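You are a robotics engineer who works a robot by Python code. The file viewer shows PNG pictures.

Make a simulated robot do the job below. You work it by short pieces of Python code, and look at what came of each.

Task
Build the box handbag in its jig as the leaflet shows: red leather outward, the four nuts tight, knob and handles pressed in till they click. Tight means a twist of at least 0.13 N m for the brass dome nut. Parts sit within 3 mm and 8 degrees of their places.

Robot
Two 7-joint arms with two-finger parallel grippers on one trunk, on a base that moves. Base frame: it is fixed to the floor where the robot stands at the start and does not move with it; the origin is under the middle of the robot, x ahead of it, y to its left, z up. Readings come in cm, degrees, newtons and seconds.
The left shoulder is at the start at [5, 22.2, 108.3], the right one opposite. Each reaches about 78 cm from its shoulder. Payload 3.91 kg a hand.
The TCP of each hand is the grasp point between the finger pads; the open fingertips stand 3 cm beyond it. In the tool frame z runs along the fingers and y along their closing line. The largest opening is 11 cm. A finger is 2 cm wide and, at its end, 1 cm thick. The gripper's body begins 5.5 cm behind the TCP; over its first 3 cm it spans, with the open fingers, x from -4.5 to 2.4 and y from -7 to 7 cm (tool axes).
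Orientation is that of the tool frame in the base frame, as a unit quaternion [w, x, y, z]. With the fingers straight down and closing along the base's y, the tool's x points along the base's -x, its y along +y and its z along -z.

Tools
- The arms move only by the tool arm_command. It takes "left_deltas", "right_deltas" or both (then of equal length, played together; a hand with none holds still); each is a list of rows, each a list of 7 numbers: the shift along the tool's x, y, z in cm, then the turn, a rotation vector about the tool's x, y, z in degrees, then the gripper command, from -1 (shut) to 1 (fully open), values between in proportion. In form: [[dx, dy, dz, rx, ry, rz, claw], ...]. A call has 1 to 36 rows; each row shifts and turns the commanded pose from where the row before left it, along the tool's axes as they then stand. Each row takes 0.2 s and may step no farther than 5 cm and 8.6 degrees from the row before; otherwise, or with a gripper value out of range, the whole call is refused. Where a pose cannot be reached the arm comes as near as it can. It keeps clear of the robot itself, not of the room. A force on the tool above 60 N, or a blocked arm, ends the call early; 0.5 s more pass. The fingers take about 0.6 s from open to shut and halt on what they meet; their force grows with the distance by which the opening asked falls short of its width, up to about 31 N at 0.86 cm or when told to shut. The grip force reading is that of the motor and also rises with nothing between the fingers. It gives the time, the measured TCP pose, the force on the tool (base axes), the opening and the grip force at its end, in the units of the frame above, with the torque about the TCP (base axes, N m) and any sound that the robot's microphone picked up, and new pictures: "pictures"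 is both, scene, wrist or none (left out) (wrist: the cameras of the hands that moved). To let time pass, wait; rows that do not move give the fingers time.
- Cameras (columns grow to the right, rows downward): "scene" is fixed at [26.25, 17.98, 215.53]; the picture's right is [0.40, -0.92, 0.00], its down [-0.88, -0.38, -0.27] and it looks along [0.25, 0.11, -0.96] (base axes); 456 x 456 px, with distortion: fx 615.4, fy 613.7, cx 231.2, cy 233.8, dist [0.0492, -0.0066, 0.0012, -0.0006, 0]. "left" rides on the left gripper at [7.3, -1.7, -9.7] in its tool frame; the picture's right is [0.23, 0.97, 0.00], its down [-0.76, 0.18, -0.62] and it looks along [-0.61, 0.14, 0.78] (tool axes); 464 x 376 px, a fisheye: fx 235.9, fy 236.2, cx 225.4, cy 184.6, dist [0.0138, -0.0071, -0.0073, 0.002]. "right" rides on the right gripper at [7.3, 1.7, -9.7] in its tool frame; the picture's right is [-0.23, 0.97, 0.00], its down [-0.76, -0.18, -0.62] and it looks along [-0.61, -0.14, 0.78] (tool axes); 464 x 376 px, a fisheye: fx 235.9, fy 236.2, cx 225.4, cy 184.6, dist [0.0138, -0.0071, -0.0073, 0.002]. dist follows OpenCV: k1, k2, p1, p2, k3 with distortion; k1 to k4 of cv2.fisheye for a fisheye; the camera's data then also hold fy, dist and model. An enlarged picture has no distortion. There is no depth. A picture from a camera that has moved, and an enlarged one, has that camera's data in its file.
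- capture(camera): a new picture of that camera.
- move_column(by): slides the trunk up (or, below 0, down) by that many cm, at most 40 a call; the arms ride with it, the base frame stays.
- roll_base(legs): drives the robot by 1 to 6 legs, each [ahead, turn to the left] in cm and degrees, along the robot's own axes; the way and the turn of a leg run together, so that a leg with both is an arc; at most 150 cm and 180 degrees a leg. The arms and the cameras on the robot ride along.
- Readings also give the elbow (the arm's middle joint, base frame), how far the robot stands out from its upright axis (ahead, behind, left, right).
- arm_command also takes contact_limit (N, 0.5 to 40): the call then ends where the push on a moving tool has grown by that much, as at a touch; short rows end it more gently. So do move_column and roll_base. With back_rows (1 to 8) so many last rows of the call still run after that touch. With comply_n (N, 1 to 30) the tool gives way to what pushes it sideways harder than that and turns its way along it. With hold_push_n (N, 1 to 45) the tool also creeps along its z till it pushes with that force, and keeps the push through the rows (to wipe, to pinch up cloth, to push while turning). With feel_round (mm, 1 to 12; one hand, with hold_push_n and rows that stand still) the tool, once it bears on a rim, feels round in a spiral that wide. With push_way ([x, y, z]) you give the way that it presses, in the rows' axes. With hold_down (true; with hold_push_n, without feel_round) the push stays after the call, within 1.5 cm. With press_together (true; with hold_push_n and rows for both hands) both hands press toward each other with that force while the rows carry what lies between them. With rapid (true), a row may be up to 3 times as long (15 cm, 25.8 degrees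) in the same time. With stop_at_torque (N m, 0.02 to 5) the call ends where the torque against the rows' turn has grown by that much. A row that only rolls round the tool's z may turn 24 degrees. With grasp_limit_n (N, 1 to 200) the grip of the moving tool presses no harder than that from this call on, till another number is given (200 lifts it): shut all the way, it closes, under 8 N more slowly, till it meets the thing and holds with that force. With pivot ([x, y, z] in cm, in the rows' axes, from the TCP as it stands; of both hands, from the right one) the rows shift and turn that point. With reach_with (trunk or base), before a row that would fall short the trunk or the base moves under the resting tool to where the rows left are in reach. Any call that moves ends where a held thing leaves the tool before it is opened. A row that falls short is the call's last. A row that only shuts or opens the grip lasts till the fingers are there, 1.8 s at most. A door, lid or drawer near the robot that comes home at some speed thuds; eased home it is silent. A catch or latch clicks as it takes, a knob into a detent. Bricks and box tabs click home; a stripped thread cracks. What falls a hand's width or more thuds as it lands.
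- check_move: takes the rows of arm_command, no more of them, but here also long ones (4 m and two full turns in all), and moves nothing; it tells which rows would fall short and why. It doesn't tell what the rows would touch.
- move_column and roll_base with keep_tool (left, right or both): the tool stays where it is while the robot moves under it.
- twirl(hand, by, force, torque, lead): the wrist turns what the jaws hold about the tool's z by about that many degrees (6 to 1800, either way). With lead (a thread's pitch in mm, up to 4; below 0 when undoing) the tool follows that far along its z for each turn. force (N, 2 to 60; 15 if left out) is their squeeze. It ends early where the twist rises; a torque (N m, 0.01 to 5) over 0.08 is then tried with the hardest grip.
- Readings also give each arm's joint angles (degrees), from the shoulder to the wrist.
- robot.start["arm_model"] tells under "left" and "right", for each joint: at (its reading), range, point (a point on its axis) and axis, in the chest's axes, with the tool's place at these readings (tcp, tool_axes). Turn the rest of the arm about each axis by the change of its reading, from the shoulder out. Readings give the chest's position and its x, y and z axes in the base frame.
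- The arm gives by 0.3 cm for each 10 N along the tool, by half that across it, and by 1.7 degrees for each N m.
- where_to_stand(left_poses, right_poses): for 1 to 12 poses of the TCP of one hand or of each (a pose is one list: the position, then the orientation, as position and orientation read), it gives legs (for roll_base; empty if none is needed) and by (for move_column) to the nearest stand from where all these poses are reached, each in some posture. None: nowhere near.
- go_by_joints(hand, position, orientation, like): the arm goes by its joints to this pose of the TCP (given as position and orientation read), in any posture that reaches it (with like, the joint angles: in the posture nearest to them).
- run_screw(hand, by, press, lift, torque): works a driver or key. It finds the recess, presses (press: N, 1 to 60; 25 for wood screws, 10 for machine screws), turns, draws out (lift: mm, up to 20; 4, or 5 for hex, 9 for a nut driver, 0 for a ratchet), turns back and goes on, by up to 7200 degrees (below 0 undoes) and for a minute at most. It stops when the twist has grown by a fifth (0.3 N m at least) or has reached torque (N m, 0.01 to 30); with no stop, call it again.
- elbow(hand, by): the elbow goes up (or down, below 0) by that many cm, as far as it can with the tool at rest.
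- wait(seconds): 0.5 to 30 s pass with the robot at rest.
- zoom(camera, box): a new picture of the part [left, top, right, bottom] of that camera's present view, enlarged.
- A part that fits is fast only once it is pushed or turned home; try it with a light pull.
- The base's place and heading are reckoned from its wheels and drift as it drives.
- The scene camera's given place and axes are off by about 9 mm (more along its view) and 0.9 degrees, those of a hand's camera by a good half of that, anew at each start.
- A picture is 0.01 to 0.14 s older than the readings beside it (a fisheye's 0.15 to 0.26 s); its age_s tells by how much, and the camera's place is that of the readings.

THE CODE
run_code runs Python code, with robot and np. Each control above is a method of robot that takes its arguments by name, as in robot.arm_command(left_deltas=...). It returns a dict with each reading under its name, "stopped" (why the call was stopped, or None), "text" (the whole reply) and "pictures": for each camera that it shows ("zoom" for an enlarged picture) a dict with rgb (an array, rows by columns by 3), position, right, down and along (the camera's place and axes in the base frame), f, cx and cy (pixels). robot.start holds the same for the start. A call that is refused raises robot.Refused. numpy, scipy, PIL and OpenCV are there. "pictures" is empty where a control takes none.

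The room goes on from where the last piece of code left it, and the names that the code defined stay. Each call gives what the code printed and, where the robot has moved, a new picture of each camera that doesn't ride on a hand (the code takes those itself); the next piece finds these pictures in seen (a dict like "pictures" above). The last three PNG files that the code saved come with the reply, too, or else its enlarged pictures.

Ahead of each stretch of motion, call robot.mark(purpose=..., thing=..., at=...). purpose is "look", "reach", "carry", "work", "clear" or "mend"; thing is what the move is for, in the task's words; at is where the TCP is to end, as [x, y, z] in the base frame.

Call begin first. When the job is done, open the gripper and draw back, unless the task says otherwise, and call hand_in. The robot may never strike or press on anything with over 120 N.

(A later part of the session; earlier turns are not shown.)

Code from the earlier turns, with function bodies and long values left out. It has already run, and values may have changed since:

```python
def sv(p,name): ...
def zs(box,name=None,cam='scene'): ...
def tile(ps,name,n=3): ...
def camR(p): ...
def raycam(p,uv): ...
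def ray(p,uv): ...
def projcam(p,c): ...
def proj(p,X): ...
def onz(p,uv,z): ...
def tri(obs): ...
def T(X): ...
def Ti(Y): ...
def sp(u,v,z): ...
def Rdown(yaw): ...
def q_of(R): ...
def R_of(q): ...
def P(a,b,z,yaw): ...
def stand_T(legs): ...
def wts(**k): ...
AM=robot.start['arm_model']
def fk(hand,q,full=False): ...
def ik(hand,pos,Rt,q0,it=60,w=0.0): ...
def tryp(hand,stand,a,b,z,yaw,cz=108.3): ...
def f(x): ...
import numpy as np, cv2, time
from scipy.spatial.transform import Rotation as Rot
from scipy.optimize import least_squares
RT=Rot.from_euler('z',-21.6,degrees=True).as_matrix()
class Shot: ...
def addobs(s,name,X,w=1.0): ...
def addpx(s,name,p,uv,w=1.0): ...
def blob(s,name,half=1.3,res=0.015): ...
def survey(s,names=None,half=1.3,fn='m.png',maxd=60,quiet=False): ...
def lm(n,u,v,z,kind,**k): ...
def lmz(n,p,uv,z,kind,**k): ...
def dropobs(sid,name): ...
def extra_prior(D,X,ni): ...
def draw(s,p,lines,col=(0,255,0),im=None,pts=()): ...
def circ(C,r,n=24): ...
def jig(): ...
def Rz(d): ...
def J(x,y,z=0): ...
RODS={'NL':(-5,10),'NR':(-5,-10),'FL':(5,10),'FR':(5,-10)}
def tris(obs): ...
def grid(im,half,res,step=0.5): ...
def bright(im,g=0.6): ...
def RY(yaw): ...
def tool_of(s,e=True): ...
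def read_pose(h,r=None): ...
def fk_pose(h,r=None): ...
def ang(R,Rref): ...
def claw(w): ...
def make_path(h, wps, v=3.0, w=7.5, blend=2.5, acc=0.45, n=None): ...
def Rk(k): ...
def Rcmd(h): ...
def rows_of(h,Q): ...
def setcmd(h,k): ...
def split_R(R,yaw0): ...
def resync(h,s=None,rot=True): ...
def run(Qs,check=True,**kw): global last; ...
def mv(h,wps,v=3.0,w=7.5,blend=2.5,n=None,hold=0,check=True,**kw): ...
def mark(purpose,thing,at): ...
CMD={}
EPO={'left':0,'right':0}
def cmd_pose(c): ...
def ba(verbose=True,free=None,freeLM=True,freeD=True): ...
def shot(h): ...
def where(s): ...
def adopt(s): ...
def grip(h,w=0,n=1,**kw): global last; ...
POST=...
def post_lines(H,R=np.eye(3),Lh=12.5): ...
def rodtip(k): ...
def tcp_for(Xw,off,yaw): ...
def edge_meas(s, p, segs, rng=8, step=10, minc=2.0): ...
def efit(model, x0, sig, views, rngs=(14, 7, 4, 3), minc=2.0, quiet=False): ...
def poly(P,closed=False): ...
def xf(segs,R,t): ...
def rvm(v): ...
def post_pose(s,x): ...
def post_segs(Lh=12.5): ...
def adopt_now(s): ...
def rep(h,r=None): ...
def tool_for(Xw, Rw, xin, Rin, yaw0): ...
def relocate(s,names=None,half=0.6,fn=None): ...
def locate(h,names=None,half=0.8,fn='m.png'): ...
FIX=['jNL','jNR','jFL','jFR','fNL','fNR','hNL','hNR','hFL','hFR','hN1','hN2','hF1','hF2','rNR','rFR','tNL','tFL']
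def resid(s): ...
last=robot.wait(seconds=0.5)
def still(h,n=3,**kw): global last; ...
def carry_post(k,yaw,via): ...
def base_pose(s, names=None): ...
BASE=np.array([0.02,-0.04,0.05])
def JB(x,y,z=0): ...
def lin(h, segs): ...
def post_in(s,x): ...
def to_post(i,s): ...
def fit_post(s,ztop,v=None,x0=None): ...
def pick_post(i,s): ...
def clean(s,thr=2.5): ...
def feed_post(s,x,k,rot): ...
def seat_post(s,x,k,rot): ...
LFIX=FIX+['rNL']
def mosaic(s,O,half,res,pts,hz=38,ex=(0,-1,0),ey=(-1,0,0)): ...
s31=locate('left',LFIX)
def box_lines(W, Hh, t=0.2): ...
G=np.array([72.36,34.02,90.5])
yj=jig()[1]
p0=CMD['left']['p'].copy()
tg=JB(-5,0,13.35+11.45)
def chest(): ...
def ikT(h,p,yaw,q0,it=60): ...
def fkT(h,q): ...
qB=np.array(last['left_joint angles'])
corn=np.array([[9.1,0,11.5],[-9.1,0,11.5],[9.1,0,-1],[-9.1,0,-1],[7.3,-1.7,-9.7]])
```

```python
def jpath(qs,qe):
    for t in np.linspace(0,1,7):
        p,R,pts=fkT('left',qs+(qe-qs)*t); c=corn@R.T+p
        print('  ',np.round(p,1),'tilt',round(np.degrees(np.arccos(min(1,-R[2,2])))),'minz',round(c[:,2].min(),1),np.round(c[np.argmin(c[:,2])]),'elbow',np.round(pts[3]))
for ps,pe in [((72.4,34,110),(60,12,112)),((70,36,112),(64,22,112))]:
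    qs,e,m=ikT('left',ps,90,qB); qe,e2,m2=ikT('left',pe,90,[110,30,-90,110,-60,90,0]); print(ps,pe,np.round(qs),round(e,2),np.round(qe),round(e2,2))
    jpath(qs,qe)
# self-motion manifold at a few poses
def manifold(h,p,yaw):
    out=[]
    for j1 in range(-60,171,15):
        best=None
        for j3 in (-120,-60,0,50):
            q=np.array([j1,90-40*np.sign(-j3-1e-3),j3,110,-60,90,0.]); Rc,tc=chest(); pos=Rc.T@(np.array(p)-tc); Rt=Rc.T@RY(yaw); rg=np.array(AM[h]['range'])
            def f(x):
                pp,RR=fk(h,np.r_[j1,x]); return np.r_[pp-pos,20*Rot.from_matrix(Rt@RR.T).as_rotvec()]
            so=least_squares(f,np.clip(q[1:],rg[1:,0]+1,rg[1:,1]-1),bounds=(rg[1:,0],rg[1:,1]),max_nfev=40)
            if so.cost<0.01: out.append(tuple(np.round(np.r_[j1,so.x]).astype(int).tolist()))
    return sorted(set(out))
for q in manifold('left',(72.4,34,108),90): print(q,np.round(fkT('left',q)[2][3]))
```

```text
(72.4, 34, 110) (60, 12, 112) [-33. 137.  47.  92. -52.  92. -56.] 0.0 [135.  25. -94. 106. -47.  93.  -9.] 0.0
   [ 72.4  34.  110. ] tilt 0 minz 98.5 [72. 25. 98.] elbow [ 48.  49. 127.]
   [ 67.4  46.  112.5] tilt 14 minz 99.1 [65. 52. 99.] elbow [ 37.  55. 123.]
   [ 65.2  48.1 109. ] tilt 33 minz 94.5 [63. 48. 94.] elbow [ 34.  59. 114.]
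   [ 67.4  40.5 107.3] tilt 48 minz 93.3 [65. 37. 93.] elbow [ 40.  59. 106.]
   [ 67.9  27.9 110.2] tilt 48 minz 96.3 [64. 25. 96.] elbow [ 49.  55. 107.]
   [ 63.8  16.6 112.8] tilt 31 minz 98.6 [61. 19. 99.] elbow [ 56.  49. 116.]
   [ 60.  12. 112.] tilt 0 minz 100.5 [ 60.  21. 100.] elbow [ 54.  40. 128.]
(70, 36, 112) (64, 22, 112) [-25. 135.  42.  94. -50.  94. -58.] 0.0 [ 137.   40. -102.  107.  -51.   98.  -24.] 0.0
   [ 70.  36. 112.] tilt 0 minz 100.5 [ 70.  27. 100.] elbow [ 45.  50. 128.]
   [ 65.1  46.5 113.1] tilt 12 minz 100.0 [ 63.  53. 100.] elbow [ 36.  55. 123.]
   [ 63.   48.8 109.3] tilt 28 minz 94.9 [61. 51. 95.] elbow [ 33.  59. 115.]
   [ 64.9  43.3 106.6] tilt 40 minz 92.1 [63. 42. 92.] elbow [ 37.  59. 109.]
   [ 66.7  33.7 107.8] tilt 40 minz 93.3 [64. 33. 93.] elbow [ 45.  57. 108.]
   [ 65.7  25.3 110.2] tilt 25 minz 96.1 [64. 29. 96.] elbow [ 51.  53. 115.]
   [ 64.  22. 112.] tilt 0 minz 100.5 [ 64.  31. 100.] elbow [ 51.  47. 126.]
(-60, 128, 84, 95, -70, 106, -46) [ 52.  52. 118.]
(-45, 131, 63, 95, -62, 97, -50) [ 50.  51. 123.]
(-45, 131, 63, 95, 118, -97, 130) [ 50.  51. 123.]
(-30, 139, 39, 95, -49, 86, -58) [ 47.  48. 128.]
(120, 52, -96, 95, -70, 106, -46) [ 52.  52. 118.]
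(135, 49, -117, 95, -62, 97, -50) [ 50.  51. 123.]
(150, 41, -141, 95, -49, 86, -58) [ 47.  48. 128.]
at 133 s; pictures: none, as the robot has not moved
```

```python
ps,pe=(71.5,33.5,115),(59,10,114.5)
qs,e,m=ikT('left',ps,90,qB); qe,e2,m2=ikT('left',pe,90,[110,30,-90,110,-60,90,0]); print(np.round(qs),round(e,2),np.round(qe),round(e2,2)); jpath(qs,qe)
p0=CMD['left']['p'].copy()
mark('carry','long side panel',JB(-5,0,13.35+11.45))
mv('left',[(p0+[0,0,13],),(ps,)],v=3.6,blend=4)
qs=np.array(last['left_joint angles']); print(qs); jpath(qs,qe)
```

```text
[-29. 140.  49.  87. -49.  99. -57.] 0.0 [138.  21. -93. 101. -43.  95.  -8.] 0.0
   [ 71.5  33.5 115. ] tilt 0 minz 103.5 [ 71.  24. 103.] elbow [ 47.  48. 128.]
   [ 66.   46.6 117.1] tilt 17 minz 103.5 [ 64.  52. 104.] elbow [ 36.  55. 124.]
   [ 64.   49.6 112.7] tilt 37 minz 98.1 [62. 49. 98.] elbow [ 34.  59. 114.]
   [ 67.   42.1 110.4] tilt 52 minz 96.6 [65. 38. 97.] elbow [ 40.  59. 107.]
   [ 68.   28.6 113.5] tilt 52 minz 99.7 [ 64.  25. 100.] elbow [ 50.  55. 108.]
   [ 63.5  16.  116.2] tilt 32 minz 101.9 [ 61.  18. 102.] elbow [ 56.  47. 117.]
   [ 59.   10.  114.5] tilt 0 minz 103.0 [ 59.   1. 103.] elbow [ 53.  38. 130.]
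L t=135.0 p [ 71.47  33.55 115.18] yaw 90.2 tilt [ 0.1 -0.2] F [ 1.1 -0.1 -0.5] M [-0.01 -0.01  0.  ] w 0.38 gf 31.6 q [-28 140  47  87 -47  97 -58] []
[-27.7 140.5  46.8  86.7 -47.1  97.4 -57.9]
   [ 71.4  33.5 115.2] tilt 0 minz 103.7 [ 72.  24. 104.] elbow [ 47.  47. 129.]
   [ 66.   46.6 117.3] tilt 17 minz 103.6 [ 64.  52. 104.] elbow [ 36.  55. 124.]
   [ 64.   49.5 112.8] tilt 37 minz 98.2 [62. 49. 98.] elbow [ 33.  59. 114.]
   [ 67.   42.1 110.6] tilt 52 minz 96.8 [65. 38. 97.] elbow [ 40.  59. 107.]
   [ 68.   28.6 113.6] tilt 52 minz 99.8 [ 64.  25. 100.] elbow [ 50.  55. 108.]
   [ 63.5  16.  116.2] tilt 32 minz 102.0 [ 61.  18. 102.] elbow [ 56.  47. 117.]
   [ 59.   10.  114.5] tilt 0 minz 103.0 [ 59.   1. 103.] elbow [ 53.  38. 130.]
at 135 s; pictures: scene
```

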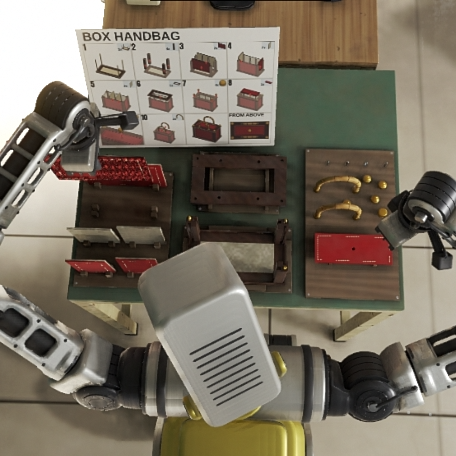

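```python
yj=jig()[1]
Rb=Rot.from_matrix(RT.T@RY(90+yj))
last=robot.go_by_joints(hand='left',position=[float(v) for v in RT.T@np.array(pe)],orientation=q_of(Rb),like=[float(v) for v in qe])
CMD['left'].update(p=np.array(pe,float),yaw=90+yj,tilt=np.zeros(3)); EPO['left']+=1; rep('left')
assert not last['stopped'] and np.linalg.norm(read_pose('left')[0]-pe)<0.6
tg=JB(-5,0,13.6+11.45)
mv('left',[(tg+[0,0,4],),(tg,)],v=2.6,hold=2)
s33=locate('left',LFIX); clean(s33); s34=locate('right',FIX+['lidh','tNR','tFR']); clean(s34)
tile([cv2.resize(s33.p['rgb'],None,fx=1.5,fy=1.5),cv2.resize(s34.p['rgb'],None,fx=1.5,fy=1.5)],'a.png',2)
```

```text
Traceback (most recent call last):
  File "code63", line 3, in <module>
    last=robot.go_by_joints(hand='left',position=[float(v) for v in RT.T@np.array(pe)],orientation=q_of(Rb),like=[float(v) for v in qe])
Refused: it found no way there; nothing moved
at 135 s; pictures: scene
```

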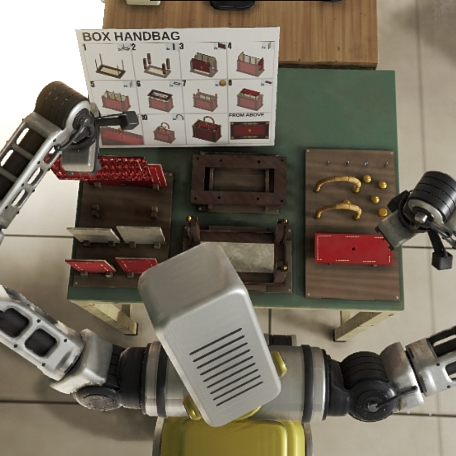

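```python
def jstats(qs,qe):
    P=[];mz=[]
    for t in np.linspace(0,1,21):
        p,R,pts=fkT('left',qs+(qe-qs)*t); P.append(p); mz.append((corn@R.T+p)[:,2].min())
    P=np.array(P); a,b=P[0],P[-1]; u=np.clip((P-a)@(b-a)/((b-a)@(b-a)),0,1); dev=np.linalg.norm(P-a-u[:,None]*(b-a),axis=1).max()
    return round(dev,1),round(min(a[2],b[2])-P[:,2].min(),1),round(min(mz),1)
def ikfix(h,p,yaw,j1,q0):
    Rc,tc=chest(); pos=Rc.T@(np.array(p)-tc); Rt=Rc.T@RY(yaw); rg=np.array(AM[h]['range'])
    def f(x):
        pp,RR=fk(h,np.r_[j1,x]); return np.r_[pp-pos,20*Rot.from_matrix(Rt@RR.T).as_rotvec()]
    so=least_squares(f,np.array(q0[1:],float),bounds=(rg[1:,0],rg[1:,1]),max_nfev=60); return np.r_[j1,so.x],so.cost
for pe_ in [(59,10,114.5),(60,12,111),(64,20,113),(66,26,114),(68,32,114)]:
    for j1 in (105,120,135,150):
        q,c=ikfix('left',pe_,90,j1,[110,30,-90,110,-60,90,0])
        if c<0.01: print(pe_,np.round(q),jstats(qs,q))
```

```text
(59, 10, 114.5) [120.  18. -72. 101. -55. 108.   3.] (np.float64(18.6), np.float64(5.9), np.float64(94.8))
(59, 10, 114.5) [135.  21. -90. 101. -45.  97.  -6.] (np.float64(18.1), np.float64(4.2), np.float64(96.3))
(59, 10, 114.5) [ 150.   19. -107.  101.  -34.   87.  -18.] (np.float64(17.6), np.float64(3.0), np.float64(97.6))
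(60, 12, 111) [105.  20. -62. 108. -64. 115.   8.] (np.float64(19.1), np.float64(5.6), np.float64(91.8))
(60, 12, 111) [120.  24. -79. 108. -56. 102.  -0.] (np.float64(18.3), np.float64(3.7), np.float64(93.5))
(60, 12, 111) [135.  25. -96. 108. -47.  91.  -9.] (np.float64(17.9), np.float64(2.1), np.float64(94.9))
(60, 12, 111) [ 150.   21. -113.  108.  -36.   81.  -20.] (np.float64(17.2), np.float64(0.8), np.float64(96.2))
(64, 20, 113) [120.  36. -80. 104. -58. 109. -14.] (np.float64(19.9), np.float64(5.6), np.float64(93.3))
(64, 20, 113) [135.  37. -98. 104. -51.  99. -22.] (np.float64(19.6), np.float64(4.9), np.float64(93.8))
(64, 20, 113) [ 150.   33. -118.  104.  -41.   90.  -31.] (np.float64(19.2), np.float64(4.5), np.float64(94.3))
(66, 26, 114) [120.  44. -80. 101. -61. 114. -24.] (np.float64(21.3), np.float64(6.6), np.float64(93.2))
(66, 26, 114) [ 135.   44. -100.  101.  -54.  105.  -31.] (np.float64(21.2), np.float64(6.4), np.float64(93.2))
(66, 26, 114) [ 150.   40. -120.  101.  -46.   96.  -39.] (np.float64(20.8), np.float64(6.5), np.float64(93.1))
(68, 32, 114) [ 135.   50. -102.   97.  -59.  109.  -41.] (np.float64(23.0), np.float64(7.4), np.float64(92.2))
(68, 32, 114) [ 150.   46. -124.   97.  -51.  100.  -48.] (np.float64(22.7), np.float64(7.9), np.float64(91.6))
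at 135 s; pictures: none, as the robot has not moved
```

```python
done=False
for pe,j1 in [((60,10,111.5),140),((60,10,111.5),150),((62,8,111),145)]:
    q,c=ikfix('left',pe,90,j1,[110,30,-90,110,-60,90,0]); print(pe,np.round(q),c,jstats(qs,q))
    try:
        last=robot.go_by_joints(hand='left',position=[float(v) for v in RT.T@np.array(pe)],orientation=q_of(Rb),like=[float(v) for v in q]); done=True; break
    except robot.Refused as e: print(e)
if done:
    CMD['left'].update(p=np.array(pe,float),yaw=90+yj,tilt=np.zeros(3)); EPO['left']+=1; rep('left')
```

```text
(60, 10, 111.5) [ 140.   20. -101.  104.  -43.   88.  -12.] 5.5294469439517e-26 (np.float64(17.7), np.float64(1.9), np.float64(95.6))
it found no way there; nothing moved
(60, 10, 111.5) [ 150.   18. -112.  104.  -35.   81.  -20.] 5.966544564886446e-28 (np.float64(17.2), np.float64(1.1), np.float64(96.6))
it found no way there; nothing moved
(62, 8, 111) [ 145.   14. -110.   99.  -38.   83.  -19.] 4.6397253741702286e-29 (np.float64(17.9), np.float64(1.8), np.float64(95.5))
it found no way there; nothing moved
at 135 s; pictures: scene
```

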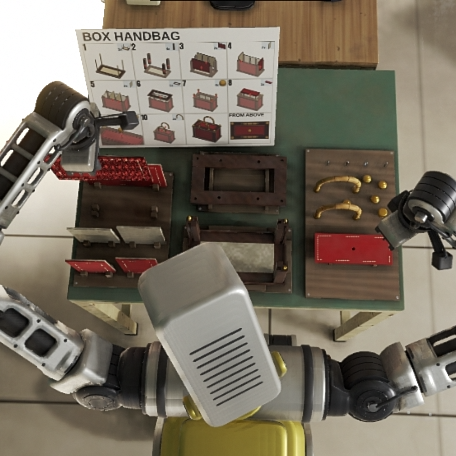

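```python
cands=[]
for pe in [(68,8,111),(66,2,111),(70,14,111),(58,8,109),(64,8,109),(72,4,110),(60,4,110)]:
    for j1 in (120,135,150):
        q,c=ikfix('left',pe,90,j1,[110,20,-90,100,-60,90,0])
        if c<0.01:
            st=jstats(qs,q)
            if st[2]>94: cands.append((st[0]+max(0,st[1]),pe,q,st))
cands.sort(key=lambda c:c[0]); done=False
for _,pe,q,st in cands:
    print(pe,np.round(q),st,end=' ')
    try:
        last=robot.go_by_joints(hand='left',position=[float(v) for v in RT.T@np.array(pe)],orientation=q_of(Rb),like=[float(v) for v in q]); done=True; break
    except robot.Refused as e: print(e)
if done:
    CMD['left'].update(p=np.array(pe,float),yaw=90+yj,tilt=np.zeros(3)); EPO['left']+=1; rep('left')
```

```text
(58, 8, 109) [ 150.   14. -111.  108.  -34.   76.  -15.] (np.float64(16.4), np.float64(0.0), np.float64(96.7)) it found no way there; nothing moved
(60, 4, 110) [ 150.    6. -113.   97.  -30.   77.  -19.] (np.float64(17.1), np.float64(0.0), np.float64(96.8)) it found no way there; nothing moved
(58, 8, 109) [135.  18. -96. 108. -47.  86.  -3.] (np.float64(17.2), np.float64(0.1), np.float64(95.0)) it found no way there; nothing moved
(64, 8, 109) [ 150.    9. -121.   98.  -31.   75.  -28.] (np.float64(17.6), np.float64(0.5), np.float64(95.0)) it found no way there; nothing moved
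(60, 4, 110) [135.  10. -97.  97. -46.  87.  -6.] (np.float64(18.1), np.float64(1.6), np.float64(94.8)) it found no way there; nothing moved
(66, 2, 111) [ 150.   -4. -124.   81.  -23.   79.  -32.] (np.float64(18.7), np.float64(3.1), np.float64(95.1)) it found no way there; nothing moved
at 135 s; pictures: scene
```

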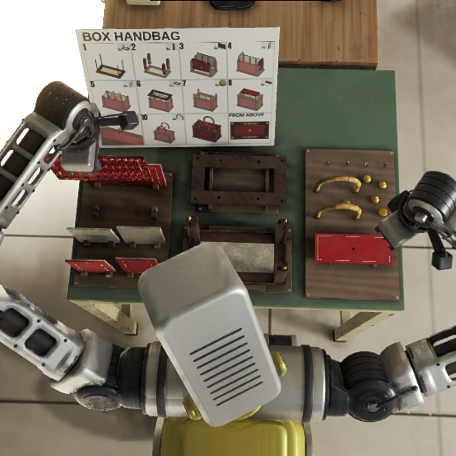

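```python
def jstats2(qs,qe):
    P=[];mz=[];tl=[]
    ts=np.linspace(0,1,21)
    for t in ts:
        p,R,pts=fkT('left',qs+(qe-qs)*t); P.append(p); mz.append((corn@R.T+p)[:,2].min()); tl.append(np.degrees(np.arccos(min(1,-R[2,2]))))
    P=np.array(P); a,b=P[0],P[-1]; dev=np.linalg.norm(P-a-ts[:,None]*(b-a),axis=1).max()
    return [round(float(v),1) for v in (dev,min(a[2],b[2])-P[:,2].min(),min(mz),max(tl))]
def ikmin(h,p,yaw,q0):
    Rc,tc=chest(); q=np.array(q0,float); p0,R0,_=fkT(h,q); rg=np.array(AM[h]['range'])
    for t in np.linspace(0,1,21)[1:]:
        for _ in range(3):
            pp,R,pts,axs=fk(h,q,True); e=np.r_[Rc.T@(p0+(np.array(p)-p0)*t-tc)-pp,20*Rot.from_matrix(Rc.T@RY(yaw)@R.T).as_rotvec()]
            Jm=np.r_[np.cross(axs,pp-pts).T,20*axs.T]; q=np.clip(q+np.degrees(np.linalg.pinv(Jm)@e),rg[:,0],rg[:,1])
    return q
res=[]
for ps_ in [(71.5,33.5,115),(66,38,114),(62,40,113),(60,45,113),(57,42,113),(58,36,113),(56,48,112)]:
    q1=ikmin('left',ps_,90,qs)
    best=[]
    for pe_ in [(58,9,109),(58,18,111),(58,26,112),(58,34,112),(64,26,112)]:
        for j1 in (105,120,135,150):
            q,c=ikfix('left',pe_,90,j1,[110,30,-90,110,-60,90,0])
            if c<0.01: best.append((jstats2(q1,q),pe_,np.round(q)))
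    best.sort(key=lambda b:b[0][0]); print(ps_,np.round(q1))
    for b in best[:3]: print('    ',b)
```

```text
(71.5, 33.5, 115) [-28. 141.  47.  87. -47.  97. -58.]
     ([18.6, 3.0, 94.7, 28.2], (58, 34, 112), array([135.,  66., -92., 119., -53., 114., -29.]))
     ([18.9, 2.8, 95.0, 32.7], (58, 26, 112), array([120.,  51., -74., 120., -52., 112., -11.]))
     ([19.2, 3.3, 94.2, 31.8], (58, 34, 112), array([ 150.,   65., -110.,  119.,  -51.,  109.,  -33.]))
(66, 38, 114) [-18. 128.  43.  99. -51. 101. -57.]
     ([12.2, 3.3, 94.5, 25.2], (58, 34, 112), array([135.,  66., -92., 119., -53., 114., -29.]))
     ([12.3, 2.9, 94.5, 36.7], (58, 26, 112), array([ 150.,   50., -110.,  120.,  -44.,   97.,  -24.]))
     ([12.3, 3.6, 94.0, 28.2], (58, 34, 112), array([ 150.,   65., -110.,  119.,  -51.,  109.,  -33.]))
(62, 40, 113) [-11. 119.  41. 108. -53. 105. -54.]
     ([8.4, 3.3, 94.2, 33.5], (58, 26, 112), array([ 150.,   50., -110.,  120.,  -44.,   97.,  -24.]))
     ([8.4, 3.7, 94.0, 25.3], (58, 34, 112), array([ 150.,   65., -110.,  119.,  -51.,  109.,  -33.]))
     ([8.5, 3.5, 94.5, 22.6], (58, 34, 112), array([135.,  66., -92., 119., -53., 114., -29.]))
(60, 45, 113) [ -5. 110.  38. 107. -59. 113. -59.]
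     ([5.9, 3.8, 94.2, 21.9], (58, 34, 112), array([ 150.,   65., -110.,  119.,  -51.,  109.,  -33.]))
     ([6.1, 3.6, 94.0, 29.8], (58, 26, 112), array([ 150.,   50., -110.,  120.,  -44.,   97.,  -24.]))
     ([6.1, 3.5, 94.6, 19.8], (58, 34, 112), array([135.,  66., -92., 119., -53., 114., -29.]))
(57, 42, 113) [ -1. 109.  40. 115. -54. 114. -51.]
     ([5.1, 3.3, 94.7, 21.1], (58, 34, 112), array([ 150.,   65., -110.,  119.,  -51.,  109.,  -33.]))
     ([5.2, 3.0, 94.7, 29.0], (58, 26, 112), array([ 150.,   50., -110.,  120.,  -44.,   97.,  -24.]))
     ([5.4, 3.1, 95.1, 19.1], (58, 34, 112), array([135.,  66., -92., 119., -53., 114., -29.]))
(58, 36, 113) [ -7. 119.  43. 117. -47. 103. -44.]
     ([7.5, 2.3, 95.2, 33.3], (58, 26, 112), array([ 150.,   50., -110.,  120.,  -44.,   97.,  -24.]))
     ([7.5, 3.0, 94.7, 25.1], (58, 34, 112), array([ 150.,   65., -110.,  119.,  -51.,  109.,  -33.]))
     ([7.7, 2.9, 95.1, 22.3], (58, 34, 112), array([135.,  66., -92., 119., -53., 114., -29.]))
(56, 48, 112) [ 10. 100.  31. 111. -63. 115. -59.]
     ([3.4, 2.9, 95.4, 18.3], (58, 34, 112), array([135.,  66., -92., 119., -53., 114., -29.]))
     ([3.4, 3.0, 95.2, 19.8], (58, 34, 112), array([ 150.,   65., -110.,  119.,  -51.,  109.,  -33.]))
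     ([3.9, 3.0, 94.9, 25.1], (58, 26, 112), array([135.,  52., -92., 120., -49., 105., -18.]))
at 135 s; pictures: none, as the robot has not moved
```

```python
mark('carry','long side panel',JB(-5,0,13.35+11.45))
mv('left',[((59,36,114),)],v=3.6)
qs=np.array(last['left_joint angles']); done=False
for pe,j1 in [((58,12,111),135),((58,20,112.5),135),((58,20,112.5),150),((58,26,113),135),((58,26,113),150),((58,33,112),135)]:
    q,c=ikfix('left',pe,90,j1,[110,30,-90,110,-60,90,0]); st=jstats2(qs,q); print(pe,np.round(q),round(c,3),st,end=' ')
    if c>0.01 or st[2]<94.4: print('skip'); continue
    try:
        last=robot.go_by_joints(hand='left',position=[float(v) for v in RT.T@np.array(pe)],orientation=q_of(Rb),like=[float(v) for v in q]); done=True; break
    except robot.Refused as e: print(e)
if done:
    CMD['left'].update(p=np.array(pe,float),yaw=90+yj,tilt=np.zeros(3)); EPO['left']+=1; rep('left')
```

```text
L t=136.4 p [ 58.78  36.22 113.89] yaw 90.2 tilt [ 0.1 -0.2] F [0.1 0.5 0.3] M [-0.01  0.03  0.02] w 0.38 gf 31.1 q [ -8 121  44 114 -47 104 -46] []
(58, 12, 111) [135.  26. -93. 111. -46.  91.  -5.] 0.0 [11.2, 0.5, 96.0, 44.6] it found no way there; nothing moved
(58, 20, 112.5) [135.  41. -91. 116. -47. 100. -11.] 0.0 [9.7, 2.1, 95.8, 36.6] it found no way there; nothing moved
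(58, 20, 112.5) [ 150.   39. -108.  116.  -40.   91.  -20.] 0.0 [8.8, 1.6, 96.2, 40.5] it found no way there; nothing moved
(58, 26, 113) [135.  52. -90. 118. -48. 106. -17.] 0.0 [9.1, 2.8, 95.7, 30.8] it found no way there; nothing moved
(58, 26, 113) [ 150.   50. -108.  118.  -44.   99.  -25.] 0.0 [8.4, 2.7, 95.7, 34.1] it found no way there; nothing moved
(58, 33, 112) [135.  64. -92. 120. -52. 113. -27.] 0.0 [8.5, 2.7, 95.2, 23.7] it found no way there; nothing moved
at 136 s; pictures: scene
```

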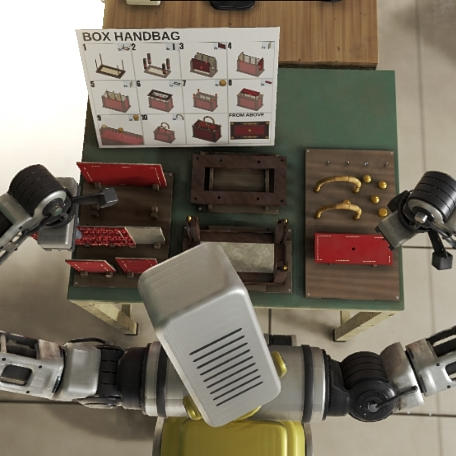

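```python
try:
    r=robot.go_by_joints(hand='left',position=last['left_position'],orientation=last['left_orientation'],like=last['left_joint angles']); last=r; rep('left')
except robot.Refused as e: print('same pose:',e)
def chk(h,wps,**k):
    Q=make_path(h,wps,**k); return robot.check_move(**{h+'_deltas':rows_of(h,Q[:36])})['text']
tg=JB(-5,0,13.6+11.45)
print(chk('left',[((58,9,108),),(tg,)]))
print(chk('left',[((56,48,108),),((58,30,108),),((58,9,108),),(tg,)]))
print(chk('left',[((54,52,106),),((56,56,104),),((58,30,108),),((58,9,108),),(tg,)],v=4))
```

```text
L t=137.0 p [ 58.82  36.13 113.86] yaw 90.2 tilt [ 0.1 -0.2] F [ 0.5  1.1 -0.2] M [0.01 0.04 0.01] w 0.38 gf 31.2 q [ -8 121  44 114 -47 104 -46] []
left hand would fall short: row 9, 10, 11, 12 (row 9: joint 2 at its end (1 is at the shoulder); short by 2.9 cm and 0.0 degrees; another posture of the arm reaches the last pose; with reach_with the robot looks for a place from which the rows are in reach)
left hand would fall short: row 17, 18, 19 (row 17: joint 2 at its end (1 is at the shoulder); short by 2.6 cm and 0.0 degrees; another posture of the arm reaches the last pose; with reach_with the robot looks for a place from which the rows are in reach)
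left hand would fall short: row 17, 18, 19, 20 (row 17: joint 2 at its end (1 is at the shoulder); short by 0.4 cm and 0.0 degrees; another posture of the arm reaches the last pose; with reach_with the robot looks for a place from which the rows are in reach)
at 137 s; pictures: scene
```

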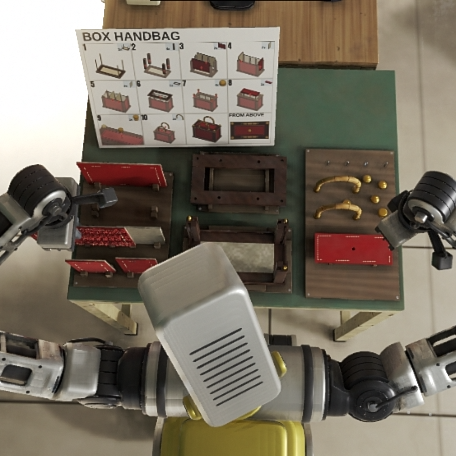

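```python
qs=np.array(last['left_joint angles']); cands=[]
for pe in [(58,12,116),(58,20,116),(58,26,116),(60,30,115),(62,32,114),(58,33,113),(59,36,112),(64,20,117),(56,28,115),(54,30,114),(58,12,120),(58,20,119)]:
    for j1 in (110,120,135,150,160):
        q,c=ikfix('left',pe,90,j1,[110,30,-90,110,-60,90,0])
        if c<0.01 and q[5]<114:
            st=jstats2(qs,q)
            if st[2]>94.4 and st[1]<5: cands.append((pe[1]+0.1*st[3],pe,q,st))
cands.sort(key=lambda c:c[0]); done=False
for _,pe,q,st in cands:
    try:
        last=robot.go_by_joints(hand='left',position=[float(v) for v in RT.T@np.array(pe)],orientation=q_of(Rb),like=[float(v) for v in q]); done=True; print('OK',pe,np.round(q),st); break
    except robot.Refused as e: print(pe,int(q[0]),st,str(e)[:22],end=' | ')
if done:
    CMD['left'].update(p=np.array(pe,float),yaw=90+yj,tilt=np.zeros(3)); EPO['left']+=1; rep('left')
```

```text
(58, 12, 116) 120 [13.9, 3.2, 96.3, 41.8] it found no way there; | (58, 12, 116) 135 [12.5, 2.1, 97.2, 45.2] it found no way there; | (58, 12, 120) 135 [13.8, 1.3, 98.0, 46.2] it found no way there; | (58, 12, 116) 150 [11.0, 1.5, 97.7, 49.3] it found no way there; | (58, 12, 120) 150 [12.3, 0.8, 98.4, 49.7] it found no way there; | (58, 12, 116) 160 [10.0, 1.3, 98.0, 52.6] it found no way there; | (58, 12, 120) 160 [11.2, 0.7, 98.5, 52.7] it found no way there; | (58, 20, 116) 135 [10.5, 2.4, 96.9, 37.6] it found no way there; | (58, 20, 119) 135 [11.3, 1.6, 97.7, 38.6] it found no way there; | (64, 20, 117) 135 [12.2, 3.2, 96.1, 40.0] it found no way there; | (58, 20, 116) 150 [9.5, 2.1, 97.1, 41.0] it found no way there; | (58, 20, 119) 150 [10.3, 1.4, 97.8, 41.7] it found no way there; | (58, 20, 116) 160 [8.9, 2.0, 97.2, 43.9] it found no way there; | (58, 20, 119) 160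 [9.6, 1.4, 97.8, 44.4] it found no way there; | (64, 20, 117) 150 [10.8, 3.0, 96.3, 44.7] it found no way there; | (64, 20, 117) 160 [9.8, 2.9, 96.4, 48.9] it found no way there; | (58, 26, 116) 135 [9.6, 2.6, 96.7, 31.9] it found no way there; | (58, 26, 116) 150 [9.0, 2.6, 96.7, 35.0] it found no way there; | (58, 26, 116) 160 [8.5, 2.6, 96.6, 37.4] it found no way there; | (56, 28, 115) 135 [8.7, 2.7, 96.8, 29.1] it found no way there; | (56, 28, 115) 150 [8.3, 2.7, 96.7, 31.8] it found no way there; | (56, 28, 115) 160 [8.0, 2.7, 96.5, 33.9] it found no way there; | (54, 30, 114) 135 [7.8, 2.8, 96.8, 26.2] it found no way there; | (54, 30, 114) 150 [7.6, 2.8, 96.6, 28.5] it found no way there; | (60, 30, 115) 135 [9.5, 3.5, 96.0, 28.7] it found no way there; | (54, 30, 114) 160 [7.5, 2.9, 96.5, 30.3] it found no way there; | (60, 30, 115) 150 [9.0, 3.6, 95.7, 32.0] it found no way there; | (60, 30, 115) 160 [8.5, 3.7, 95.6, 34.6] it found no way there; | (62, 32, 114) 135 [9.7, 4.3, 95.2, 27.6] it found no way there; | (62, 32, 114) 150 [9.1, 4.5, 94.9, 31.2] it found no way there; | (62, 32, 114) 160 [8.5, 4.6, 94.7, 34.2] it found no way there; | (58, 33, 113) 135 [8.6, 3.2, 95.6, 24.2] it found no way there; | (58, 33, 113) 150 [8.3, 3.3, 95.3, 27.1] it found no way there; | (58, 33, 113) 160 [8.0, 3.5, 95.1, 29.3] it found no way there; | (59, 36, 112) 150 [8.4, 3.2, 94.6, 24.5] it found no way there; |
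at 137 s; pictures: scene
```

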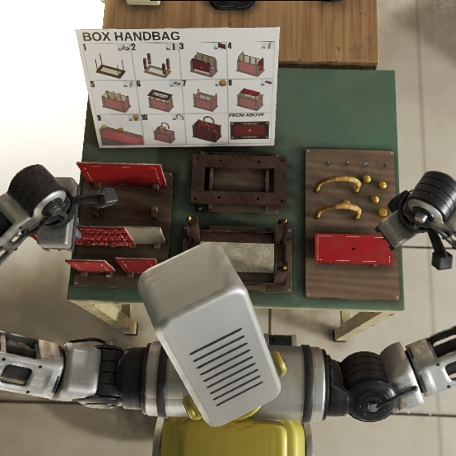

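```python
done=False
for pe in [(58,8,112),(58,4,112),(62,2,114),(58,8,116)]:
    try:
        last=robot.go_by_joints(hand='left',position=[float(v) for v in RT.T@np.array(pe)],orientation=q_of(Rb)); done=True; print('OK',pe); break
    except robot.Refused as e: print(pe,e)
if done:
    CMD['left'].update(p=np.array(pe,float),yaw=90+yj,tilt=np.zeros(3)); EPO['left']+=1; rep('left')
else:
    def chkl(h,ks):
        c=CMD[h]; Q=np.array([np.r_[k[0],k[1],k[2] if len(k)>2 else (0,0,0),c['w']] for k in ks])
        return robot.check_move(**{h+'_deltas':rows_of(h,Q)})['text']
    for W in [(52,50,104),(50,54,100),(48,56,96),(52,58,92),(48,48,100),(46,52,92)]:
        for W2 in [(62,56),(72,56)]:
            t=time.time(); r=chkl('left',[(W,90),((*W2,W[2]),90),((W2[0],50,107),90),((60,25,107),90),((58,8,107),90),((62,-2,104),90)])
            print(W,W2,r[:110],round(time.time()-t,1))
```

```text
(58, 8, 112) it found no way there; nothing moved
(58, 4, 112) it found no way there; nothing moved
(62, 2, 114) it found no way there; nothing moved
(58, 8, 116) it found no way there; nothing moved
(52, 50, 104) (62, 56) left hand would fall short: row 5, 6 (row 5: joint 2 at its end (1 is at the shoulder); short by 7.6 cm and 0. 0.7
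(52, 50, 104) (72, 56) left hand would fall short: row 5, 6 (row 5: joint 2 at its end (1 is at the shoulder); short by 7.4 cm and 0. 0.8
(50, 54, 100) (62, 56) left hand would fall short: row 5, 6 (row 5: joint 2 at its end (1 is at the shoulder); short by 7.6 cm and 0. 0.6
(50, 54, 100) (72, 56) every row is in reach 0.3
(48, 56, 96) (62, 56) left hand would fall short: row 3 (row 3: joint 6 at its end (1 is at the shoulder); short by 4.7 cm and 0.0 d 0.7
(48, 56, 96) (72, 56) every row is in reach 0.3
(52, 58, 92) (62, 56) left hand would fall short: row 5, 6 (row 5: joint 2 at its end (1 is at the shoulder); short by 7.6 cm and 0. 0.5
(52, 58, 92) (72, 56) every row is in reach 0.3
(48, 48, 100) (62, 56) left hand would fall short: row 5, 6 (row 5: joint 2 at its end (1 is at the shoulder); short by 7.4 cm and 0. 0.5
(48, 48, 100) (72, 56) every row is in reach 0.2
(46, 52, 92) (62, 56) left hand would fall short: row 3 (row 3: joint 6 at its end (1 is at the shoulder); short by 4.7 cm and 0.0 d 0.8
(46, 52, 92) (72, 56) every row is in reach 0.2
at 137 s; pictures: scene
```

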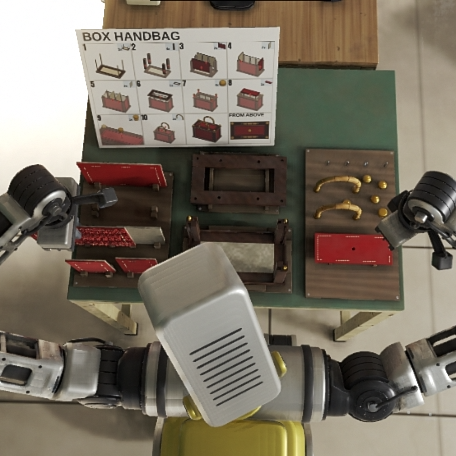

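```python
tg=JB(-5,0,13.6+11.45); rng=np.random.default_rng(0)
def clear_ok(Q):
    for k in Q:
        a,b,z=k[:3]; bot=z-11.5
        if bot<93.0 and b-9.1<45.5 and b>24 and a>56: return False
        if bot<95.3 and 9.5<b<29.5 and (55.5<a<59.5 or 65.5<a<69.5): return False
    return True
def dense(Q0,Q):
    A=np.r_[Q0[None],Q]; return np.concatenate([np.linspace(A[i],A[i+1],5) for i in range(len(A)-1)])
c=CMD['left']; k0=np.r_[c['p'],c['yaw'],c['tilt'],c['w']]
def loop(W1,W2): return make_path('left',[(W1,),(W2,),((W2[0]-3,36,107.5),),((58.2,10,107.5),),(tg,)],v=4.2,blend=5)
C=[]
for i in range(3000):
    W1=(rng.uniform(46,58),rng.uniform(42,58),rng.uniform(97,108)); W2=(rng.uniform(58,76),rng.uniform(42,60),rng.uniform(100,108))
    Q=loop(W1,W2)
    if len(Q)<=36 and clear_ok(dense(k0,Q)): C.append((np.linalg.norm(np.diff(np.r_[k0[None],Q][:,:3],axis=0),axis=1).sum(),W1,W2))
C.sort(); print(len(C),C[0][0],C[-1][0]); good=[]; t=time.time()
for Ln,W1,W2 in C[::max(1,len(C)//130)]:
    r=robot.check_move(left_deltas=rows_of('left',loop(W1,W2)))['text']
    if 'every row' in r: good.append((Ln,W1,W2)); print(round(Ln),np.round(W1),np.round(W2))
    if len(good)>=6 or time.time()-t>100: break
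print(time.time()-t,Ln)
```

```text
Traceback (most recent call last):
  File "code72", line 17, in <module>
    C.sort(); print(len(C),C[0][0],C[-1][0]); good=[]; t=time.time()
                           ~^^^
IndexError: list index out of range
at 137 s; pictures: none, as the robot has not moved
```

```python
def clear_ok(Q):
    a,b,z=Q[:,:3].T; bot=z-11.5
    if ((bot<93.0)&(b-9.1<45.5)&(b>24)&(a>56)).any(): return False
    if ((bot<95.0)&(b>8.3)&(b<29.5)&(((55.5<a)&(a<59.5))|((65.5<a)&(a<69.5)))).any(): return False
    return True
def loop(W1,W2): return make_path('left',[(W1,),(W2,),((W2[0]-3,36,107.8),),(np.r_[tg[:2],107.8],),(tg,)],v=4.2,blend=5)
C=[]
for i in range(2500):
    W1=(rng.uniform(46,58),rng.uniform(42,58),rng.uniform(97,108)); W2=(rng.uniform(58,76),rng.uniform(42,60),rng.uniform(100,108))
    Q=loop(W1,W2)
    if len(Q)<=36 and clear_ok(dense(k0,Q)): C.append((np.linalg.norm(np.diff(np.r_[k0[None],Q][:,:3],axis=0),axis=1).sum(),W1,W2))
C.sort(); print(len(C),C[0][0],C[-1][0]); good=[]; t=time.time()
for Ln,W1,W2 in C[::max(1,len(C)//130)]:
    r=robot.check_move(left_deltas=rows_of('left',loop(W1,W2)))['text']
    if 'every row' in r: good.append((Ln,W1,W2)); print(round(Ln),np.round(W1),np.round(W2))
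    if len(good)>=6 or time.time()-t>100: break
print(time.time()-t,Ln)
```

```text
591 50.419977351451976 108.42206230739609
100.73956727981567 93.16450096294625
at 137 s; pictures: scene
```

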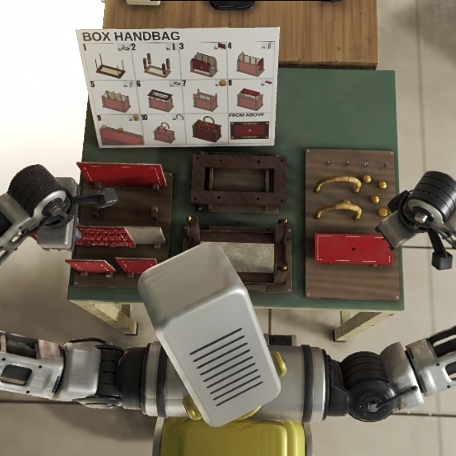

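```python
def loop(W1,W2,W3): return make_path('left',[(W1,),(W2,),(W3,),((61,24,107.8),),(np.r_[tg[:2],107.8],),(tg,)],v=4.2,blend=3.5)
C=[]
for i in range(3000):
    W1=(rng.uniform(46,54),rng.uniform(44,57),rng.uniform(92,103)); W2=(rng.uniform(62,76),rng.uniform(54.5,58),rng.uniform(92,103)); W3=(W2[0]+rng.uniform(-3,3),rng.uniform(48,54),rng.uniform(105,107))
    Q=loop(W1,W2,W3)
    if len(Q)<=36 and clear_ok(dense(k0,Q)): C.append((np.linalg.norm(np.diff(np.r_[k0[None],Q][:,:3],axis=0),axis=1).sum(),W1,W2,W3))
C.sort(); print(len(C),C[0][0],C[-1][0]); good=[]; t=time.time()
for Ln,W1,W2,W3 in C[::max(1,len(C)//130)]:
    r=robot.check_move(left_deltas=rows_of('left',loop(W1,W2,W3)))['text']
    if 'every row' in r: good.append((Ln,W1,W2,W3)); print(round(Ln),np.round(W1),np.round(W2),np.round(W3))
    if len(good)>=10 or time.time()-t>100: break
print(time.time()-t,Ln)
```

```text
34 84.23027782394905 112.83292635370223
91 [ 53.  56. 101.] [ 69.  57. 101.] [ 67.  54. 106.]
92 [54. 57. 98.] [ 68.  57. 100.] [ 65.  53. 107.]
93 [ 47.  53. 100.] [ 66.  58. 103.] [ 64.  54. 106.]
93 [ 47.  52. 103.] [64. 58. 99.] [ 66.  54. 107.]
94 [ 48.  54. 102.] [ 69.  57. 103.] [ 66.  52. 107.]
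94 [49. 53. 96.] [ 66.  57. 103.] [ 65.  52. 106.]
95 [49. 54. 97.] [ 66.  57. 102.] [ 63.  54. 106.]
95 [52. 54. 92.] [ 65.  58. 102.] [ 64.  53. 107.]
96 [49. 56. 98.] [ 65.  58. 103.] [ 67.  52. 106.]
96 [50. 55. 95.] [ 67.  58. 102.] [ 66.  51. 107.]
6.7672810554504395 96.41933336059653
at 137 s; pictures: scene
```

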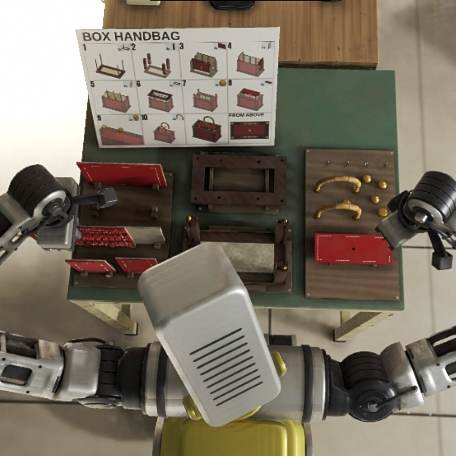

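```python
Q=loop((49,54.5,98),(68,58,101),(66,53,107.3)); print(len(Q),clear_ok(dense(k0,Q)))
assert clear_ok(dense(k0,Q))
Q=np.r_[Q,Q[-1:],Q[-1:]]; print(len(Q))
mark('carry','long side panel',tg)
run({'left':Q})
s33=locate('left',LFIX); clean(s33); s34=locate('right',FIX+['lidh','tNR','tFR']); clean(s34)
tile([cv2.resize(s33.p['rgb'],None,fx=1.5,fy=1.5),cv2.resize(s34.p['rgb'],None,fx=1.5,fy=1.5)],'a.png',2)
```

```text
25 True
27
L t=143.5 p [ 57.23   7.81 104.7 ] yaw 90.2 tilt [ 0.1 -0.2] F [ 0.7  0.2 -1.3] M [-0.02  0.01 -0.02] w 0.38 gf 31.2 q [132  17 -98 114 -51  80   1] []
n 8 res [0.  0.1 0.1 0.2 0.2 0.3 0.3 0.3]
shot 39 tool at [ 57.318   7.834 104.733] yaw 90.17 tilt [ 0.079 -0.074] | minus cmd [-0.163  0.015 -0.341] 0.00 [ 0.079 -0.074]
n 10 res [0.1 0.1 0.1 0.2 0.2 0.3 0.3 0.4 0.4 0.7]
shot 40 tool at [ 60.892 -21.008 111.056] yaw 35.31 tilt [-0.076 -0.042] | minus cmd [-0.108 -0.008  0.056] 0.31 [-0.076 -0.042]
at 144 s; pictures: scene, a.png
```

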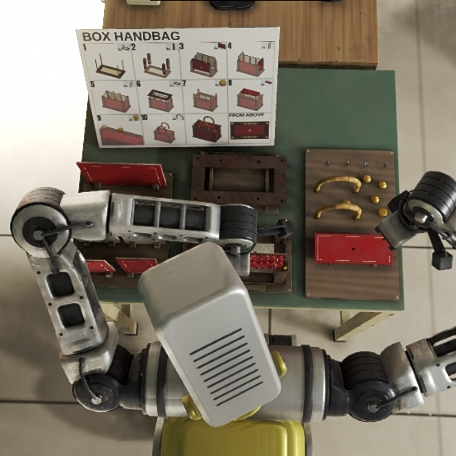

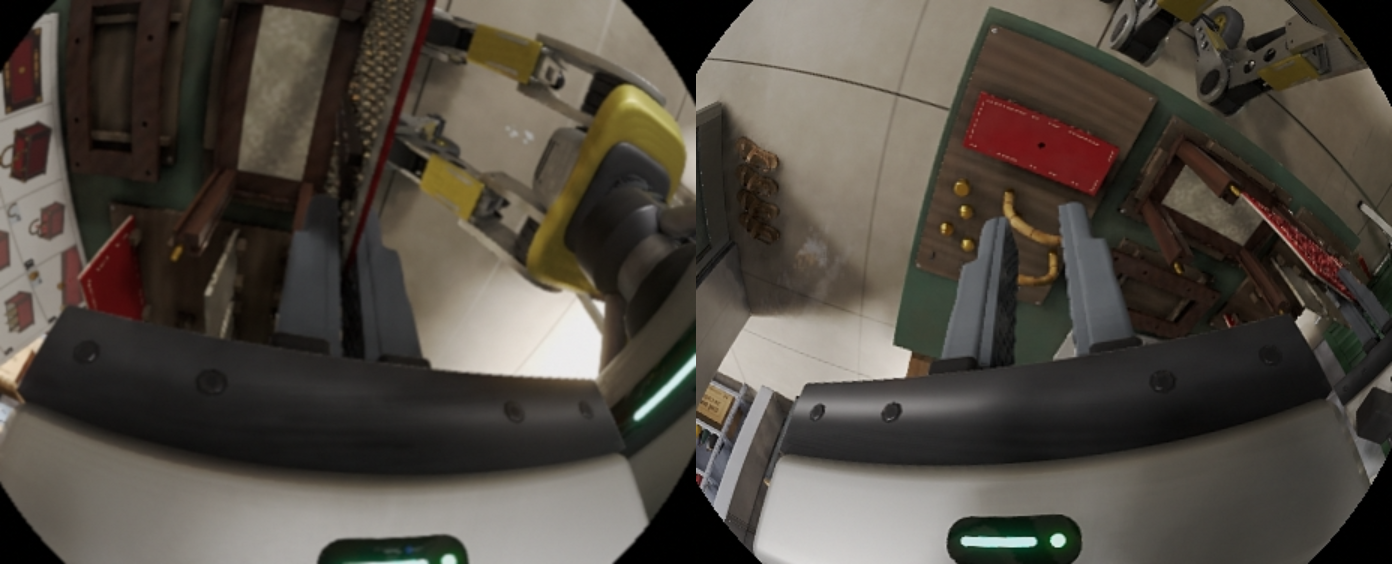

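```python
ba(); where(s33); where(s34); base_pose(s33); base_pose(s34)
RPN=RY(90).T
def pan_pose(s,x,Rin=RPN):
    t,R=tool_of(s); return t+R@x[:3],R@rvm(x[3:6])@Rin
ROT={'NL':0,'NR':90,'FR':180,'FL':-90}
def posts_lines(ks,z=12.5):
    out=[]
    for k in ks:
        Rp=Rz(jig()[1]+BASE[2]+ROT[k]); out.append(np.c_[POST,np.zeros(len(POST))]@Rp.T+JB(*RODS[k],z)); out.append(circ(JB(*RODS[k],14),0.2))
    return out
x=np.array([0,0,-1.0,0,0,0]); Hp,Rp=pan_pose(s33,x); PL=[l@Rp.T+Hp for l in box_lines(18.2,12.45,0.25)]
v=[(s33,s33.zoom(Hp+Rp@X,reuse=False)) for X in ([0,-8,-12.4],[0,-7,0],[0,-1,0],[0,5,-12.4])]+[(s34,s34.zoom(Hp+Rp@X,half=24,reuse=False)) for X in ([0,-9,-12.4],[0,8,-12.4])]
tile([draw(s,p,posts_lines(['NL','NR']),col=(0,255,255),im=draw(s,p,PL,im=bright(p['rgb']))) for s,p in v],'a.png',3)
tile([bright(p['rgb']) for s,p in v],'b.png',3)
```

```text
left [-0.166  0.252  0.615 -0.231  0.614  0.105] sd [0.041 0.131 0.161 0.055 0.046 0.045]
right [-0.294  0.036 -0.231  0.004  0.536 -0.222] sd [0.016 0.128 0.159 0.023 0.026 0.028]
n 422 median mrad 0.18 bad []
shot 39 tool at [ 57.316   7.834 104.739] yaw 90.17 tilt [ 0.086 -0.087] | minus cmd [-0.165  0.015 -0.335] 0.00 [ 0.086 -0.087]
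shot 40 tool at [ 60.888 -21.009 111.057] yaw 35.32 tilt [-0.077 -0.044] | minus cmd [-0.112 -0.009  0.057] 0.32 [-0.077 -0.044]
lFL [0.037 0.043]; lNR [0.006 0.074]; lNL [0.008 0.067]; BASE [ 0.014  0.059 -0.081]
lFL [0.041 0.098]; lFR [0.007 0.022]; BASE [ 0.024  0.066 -0.111]
at 144 s; pictures: a.png, b.png
```

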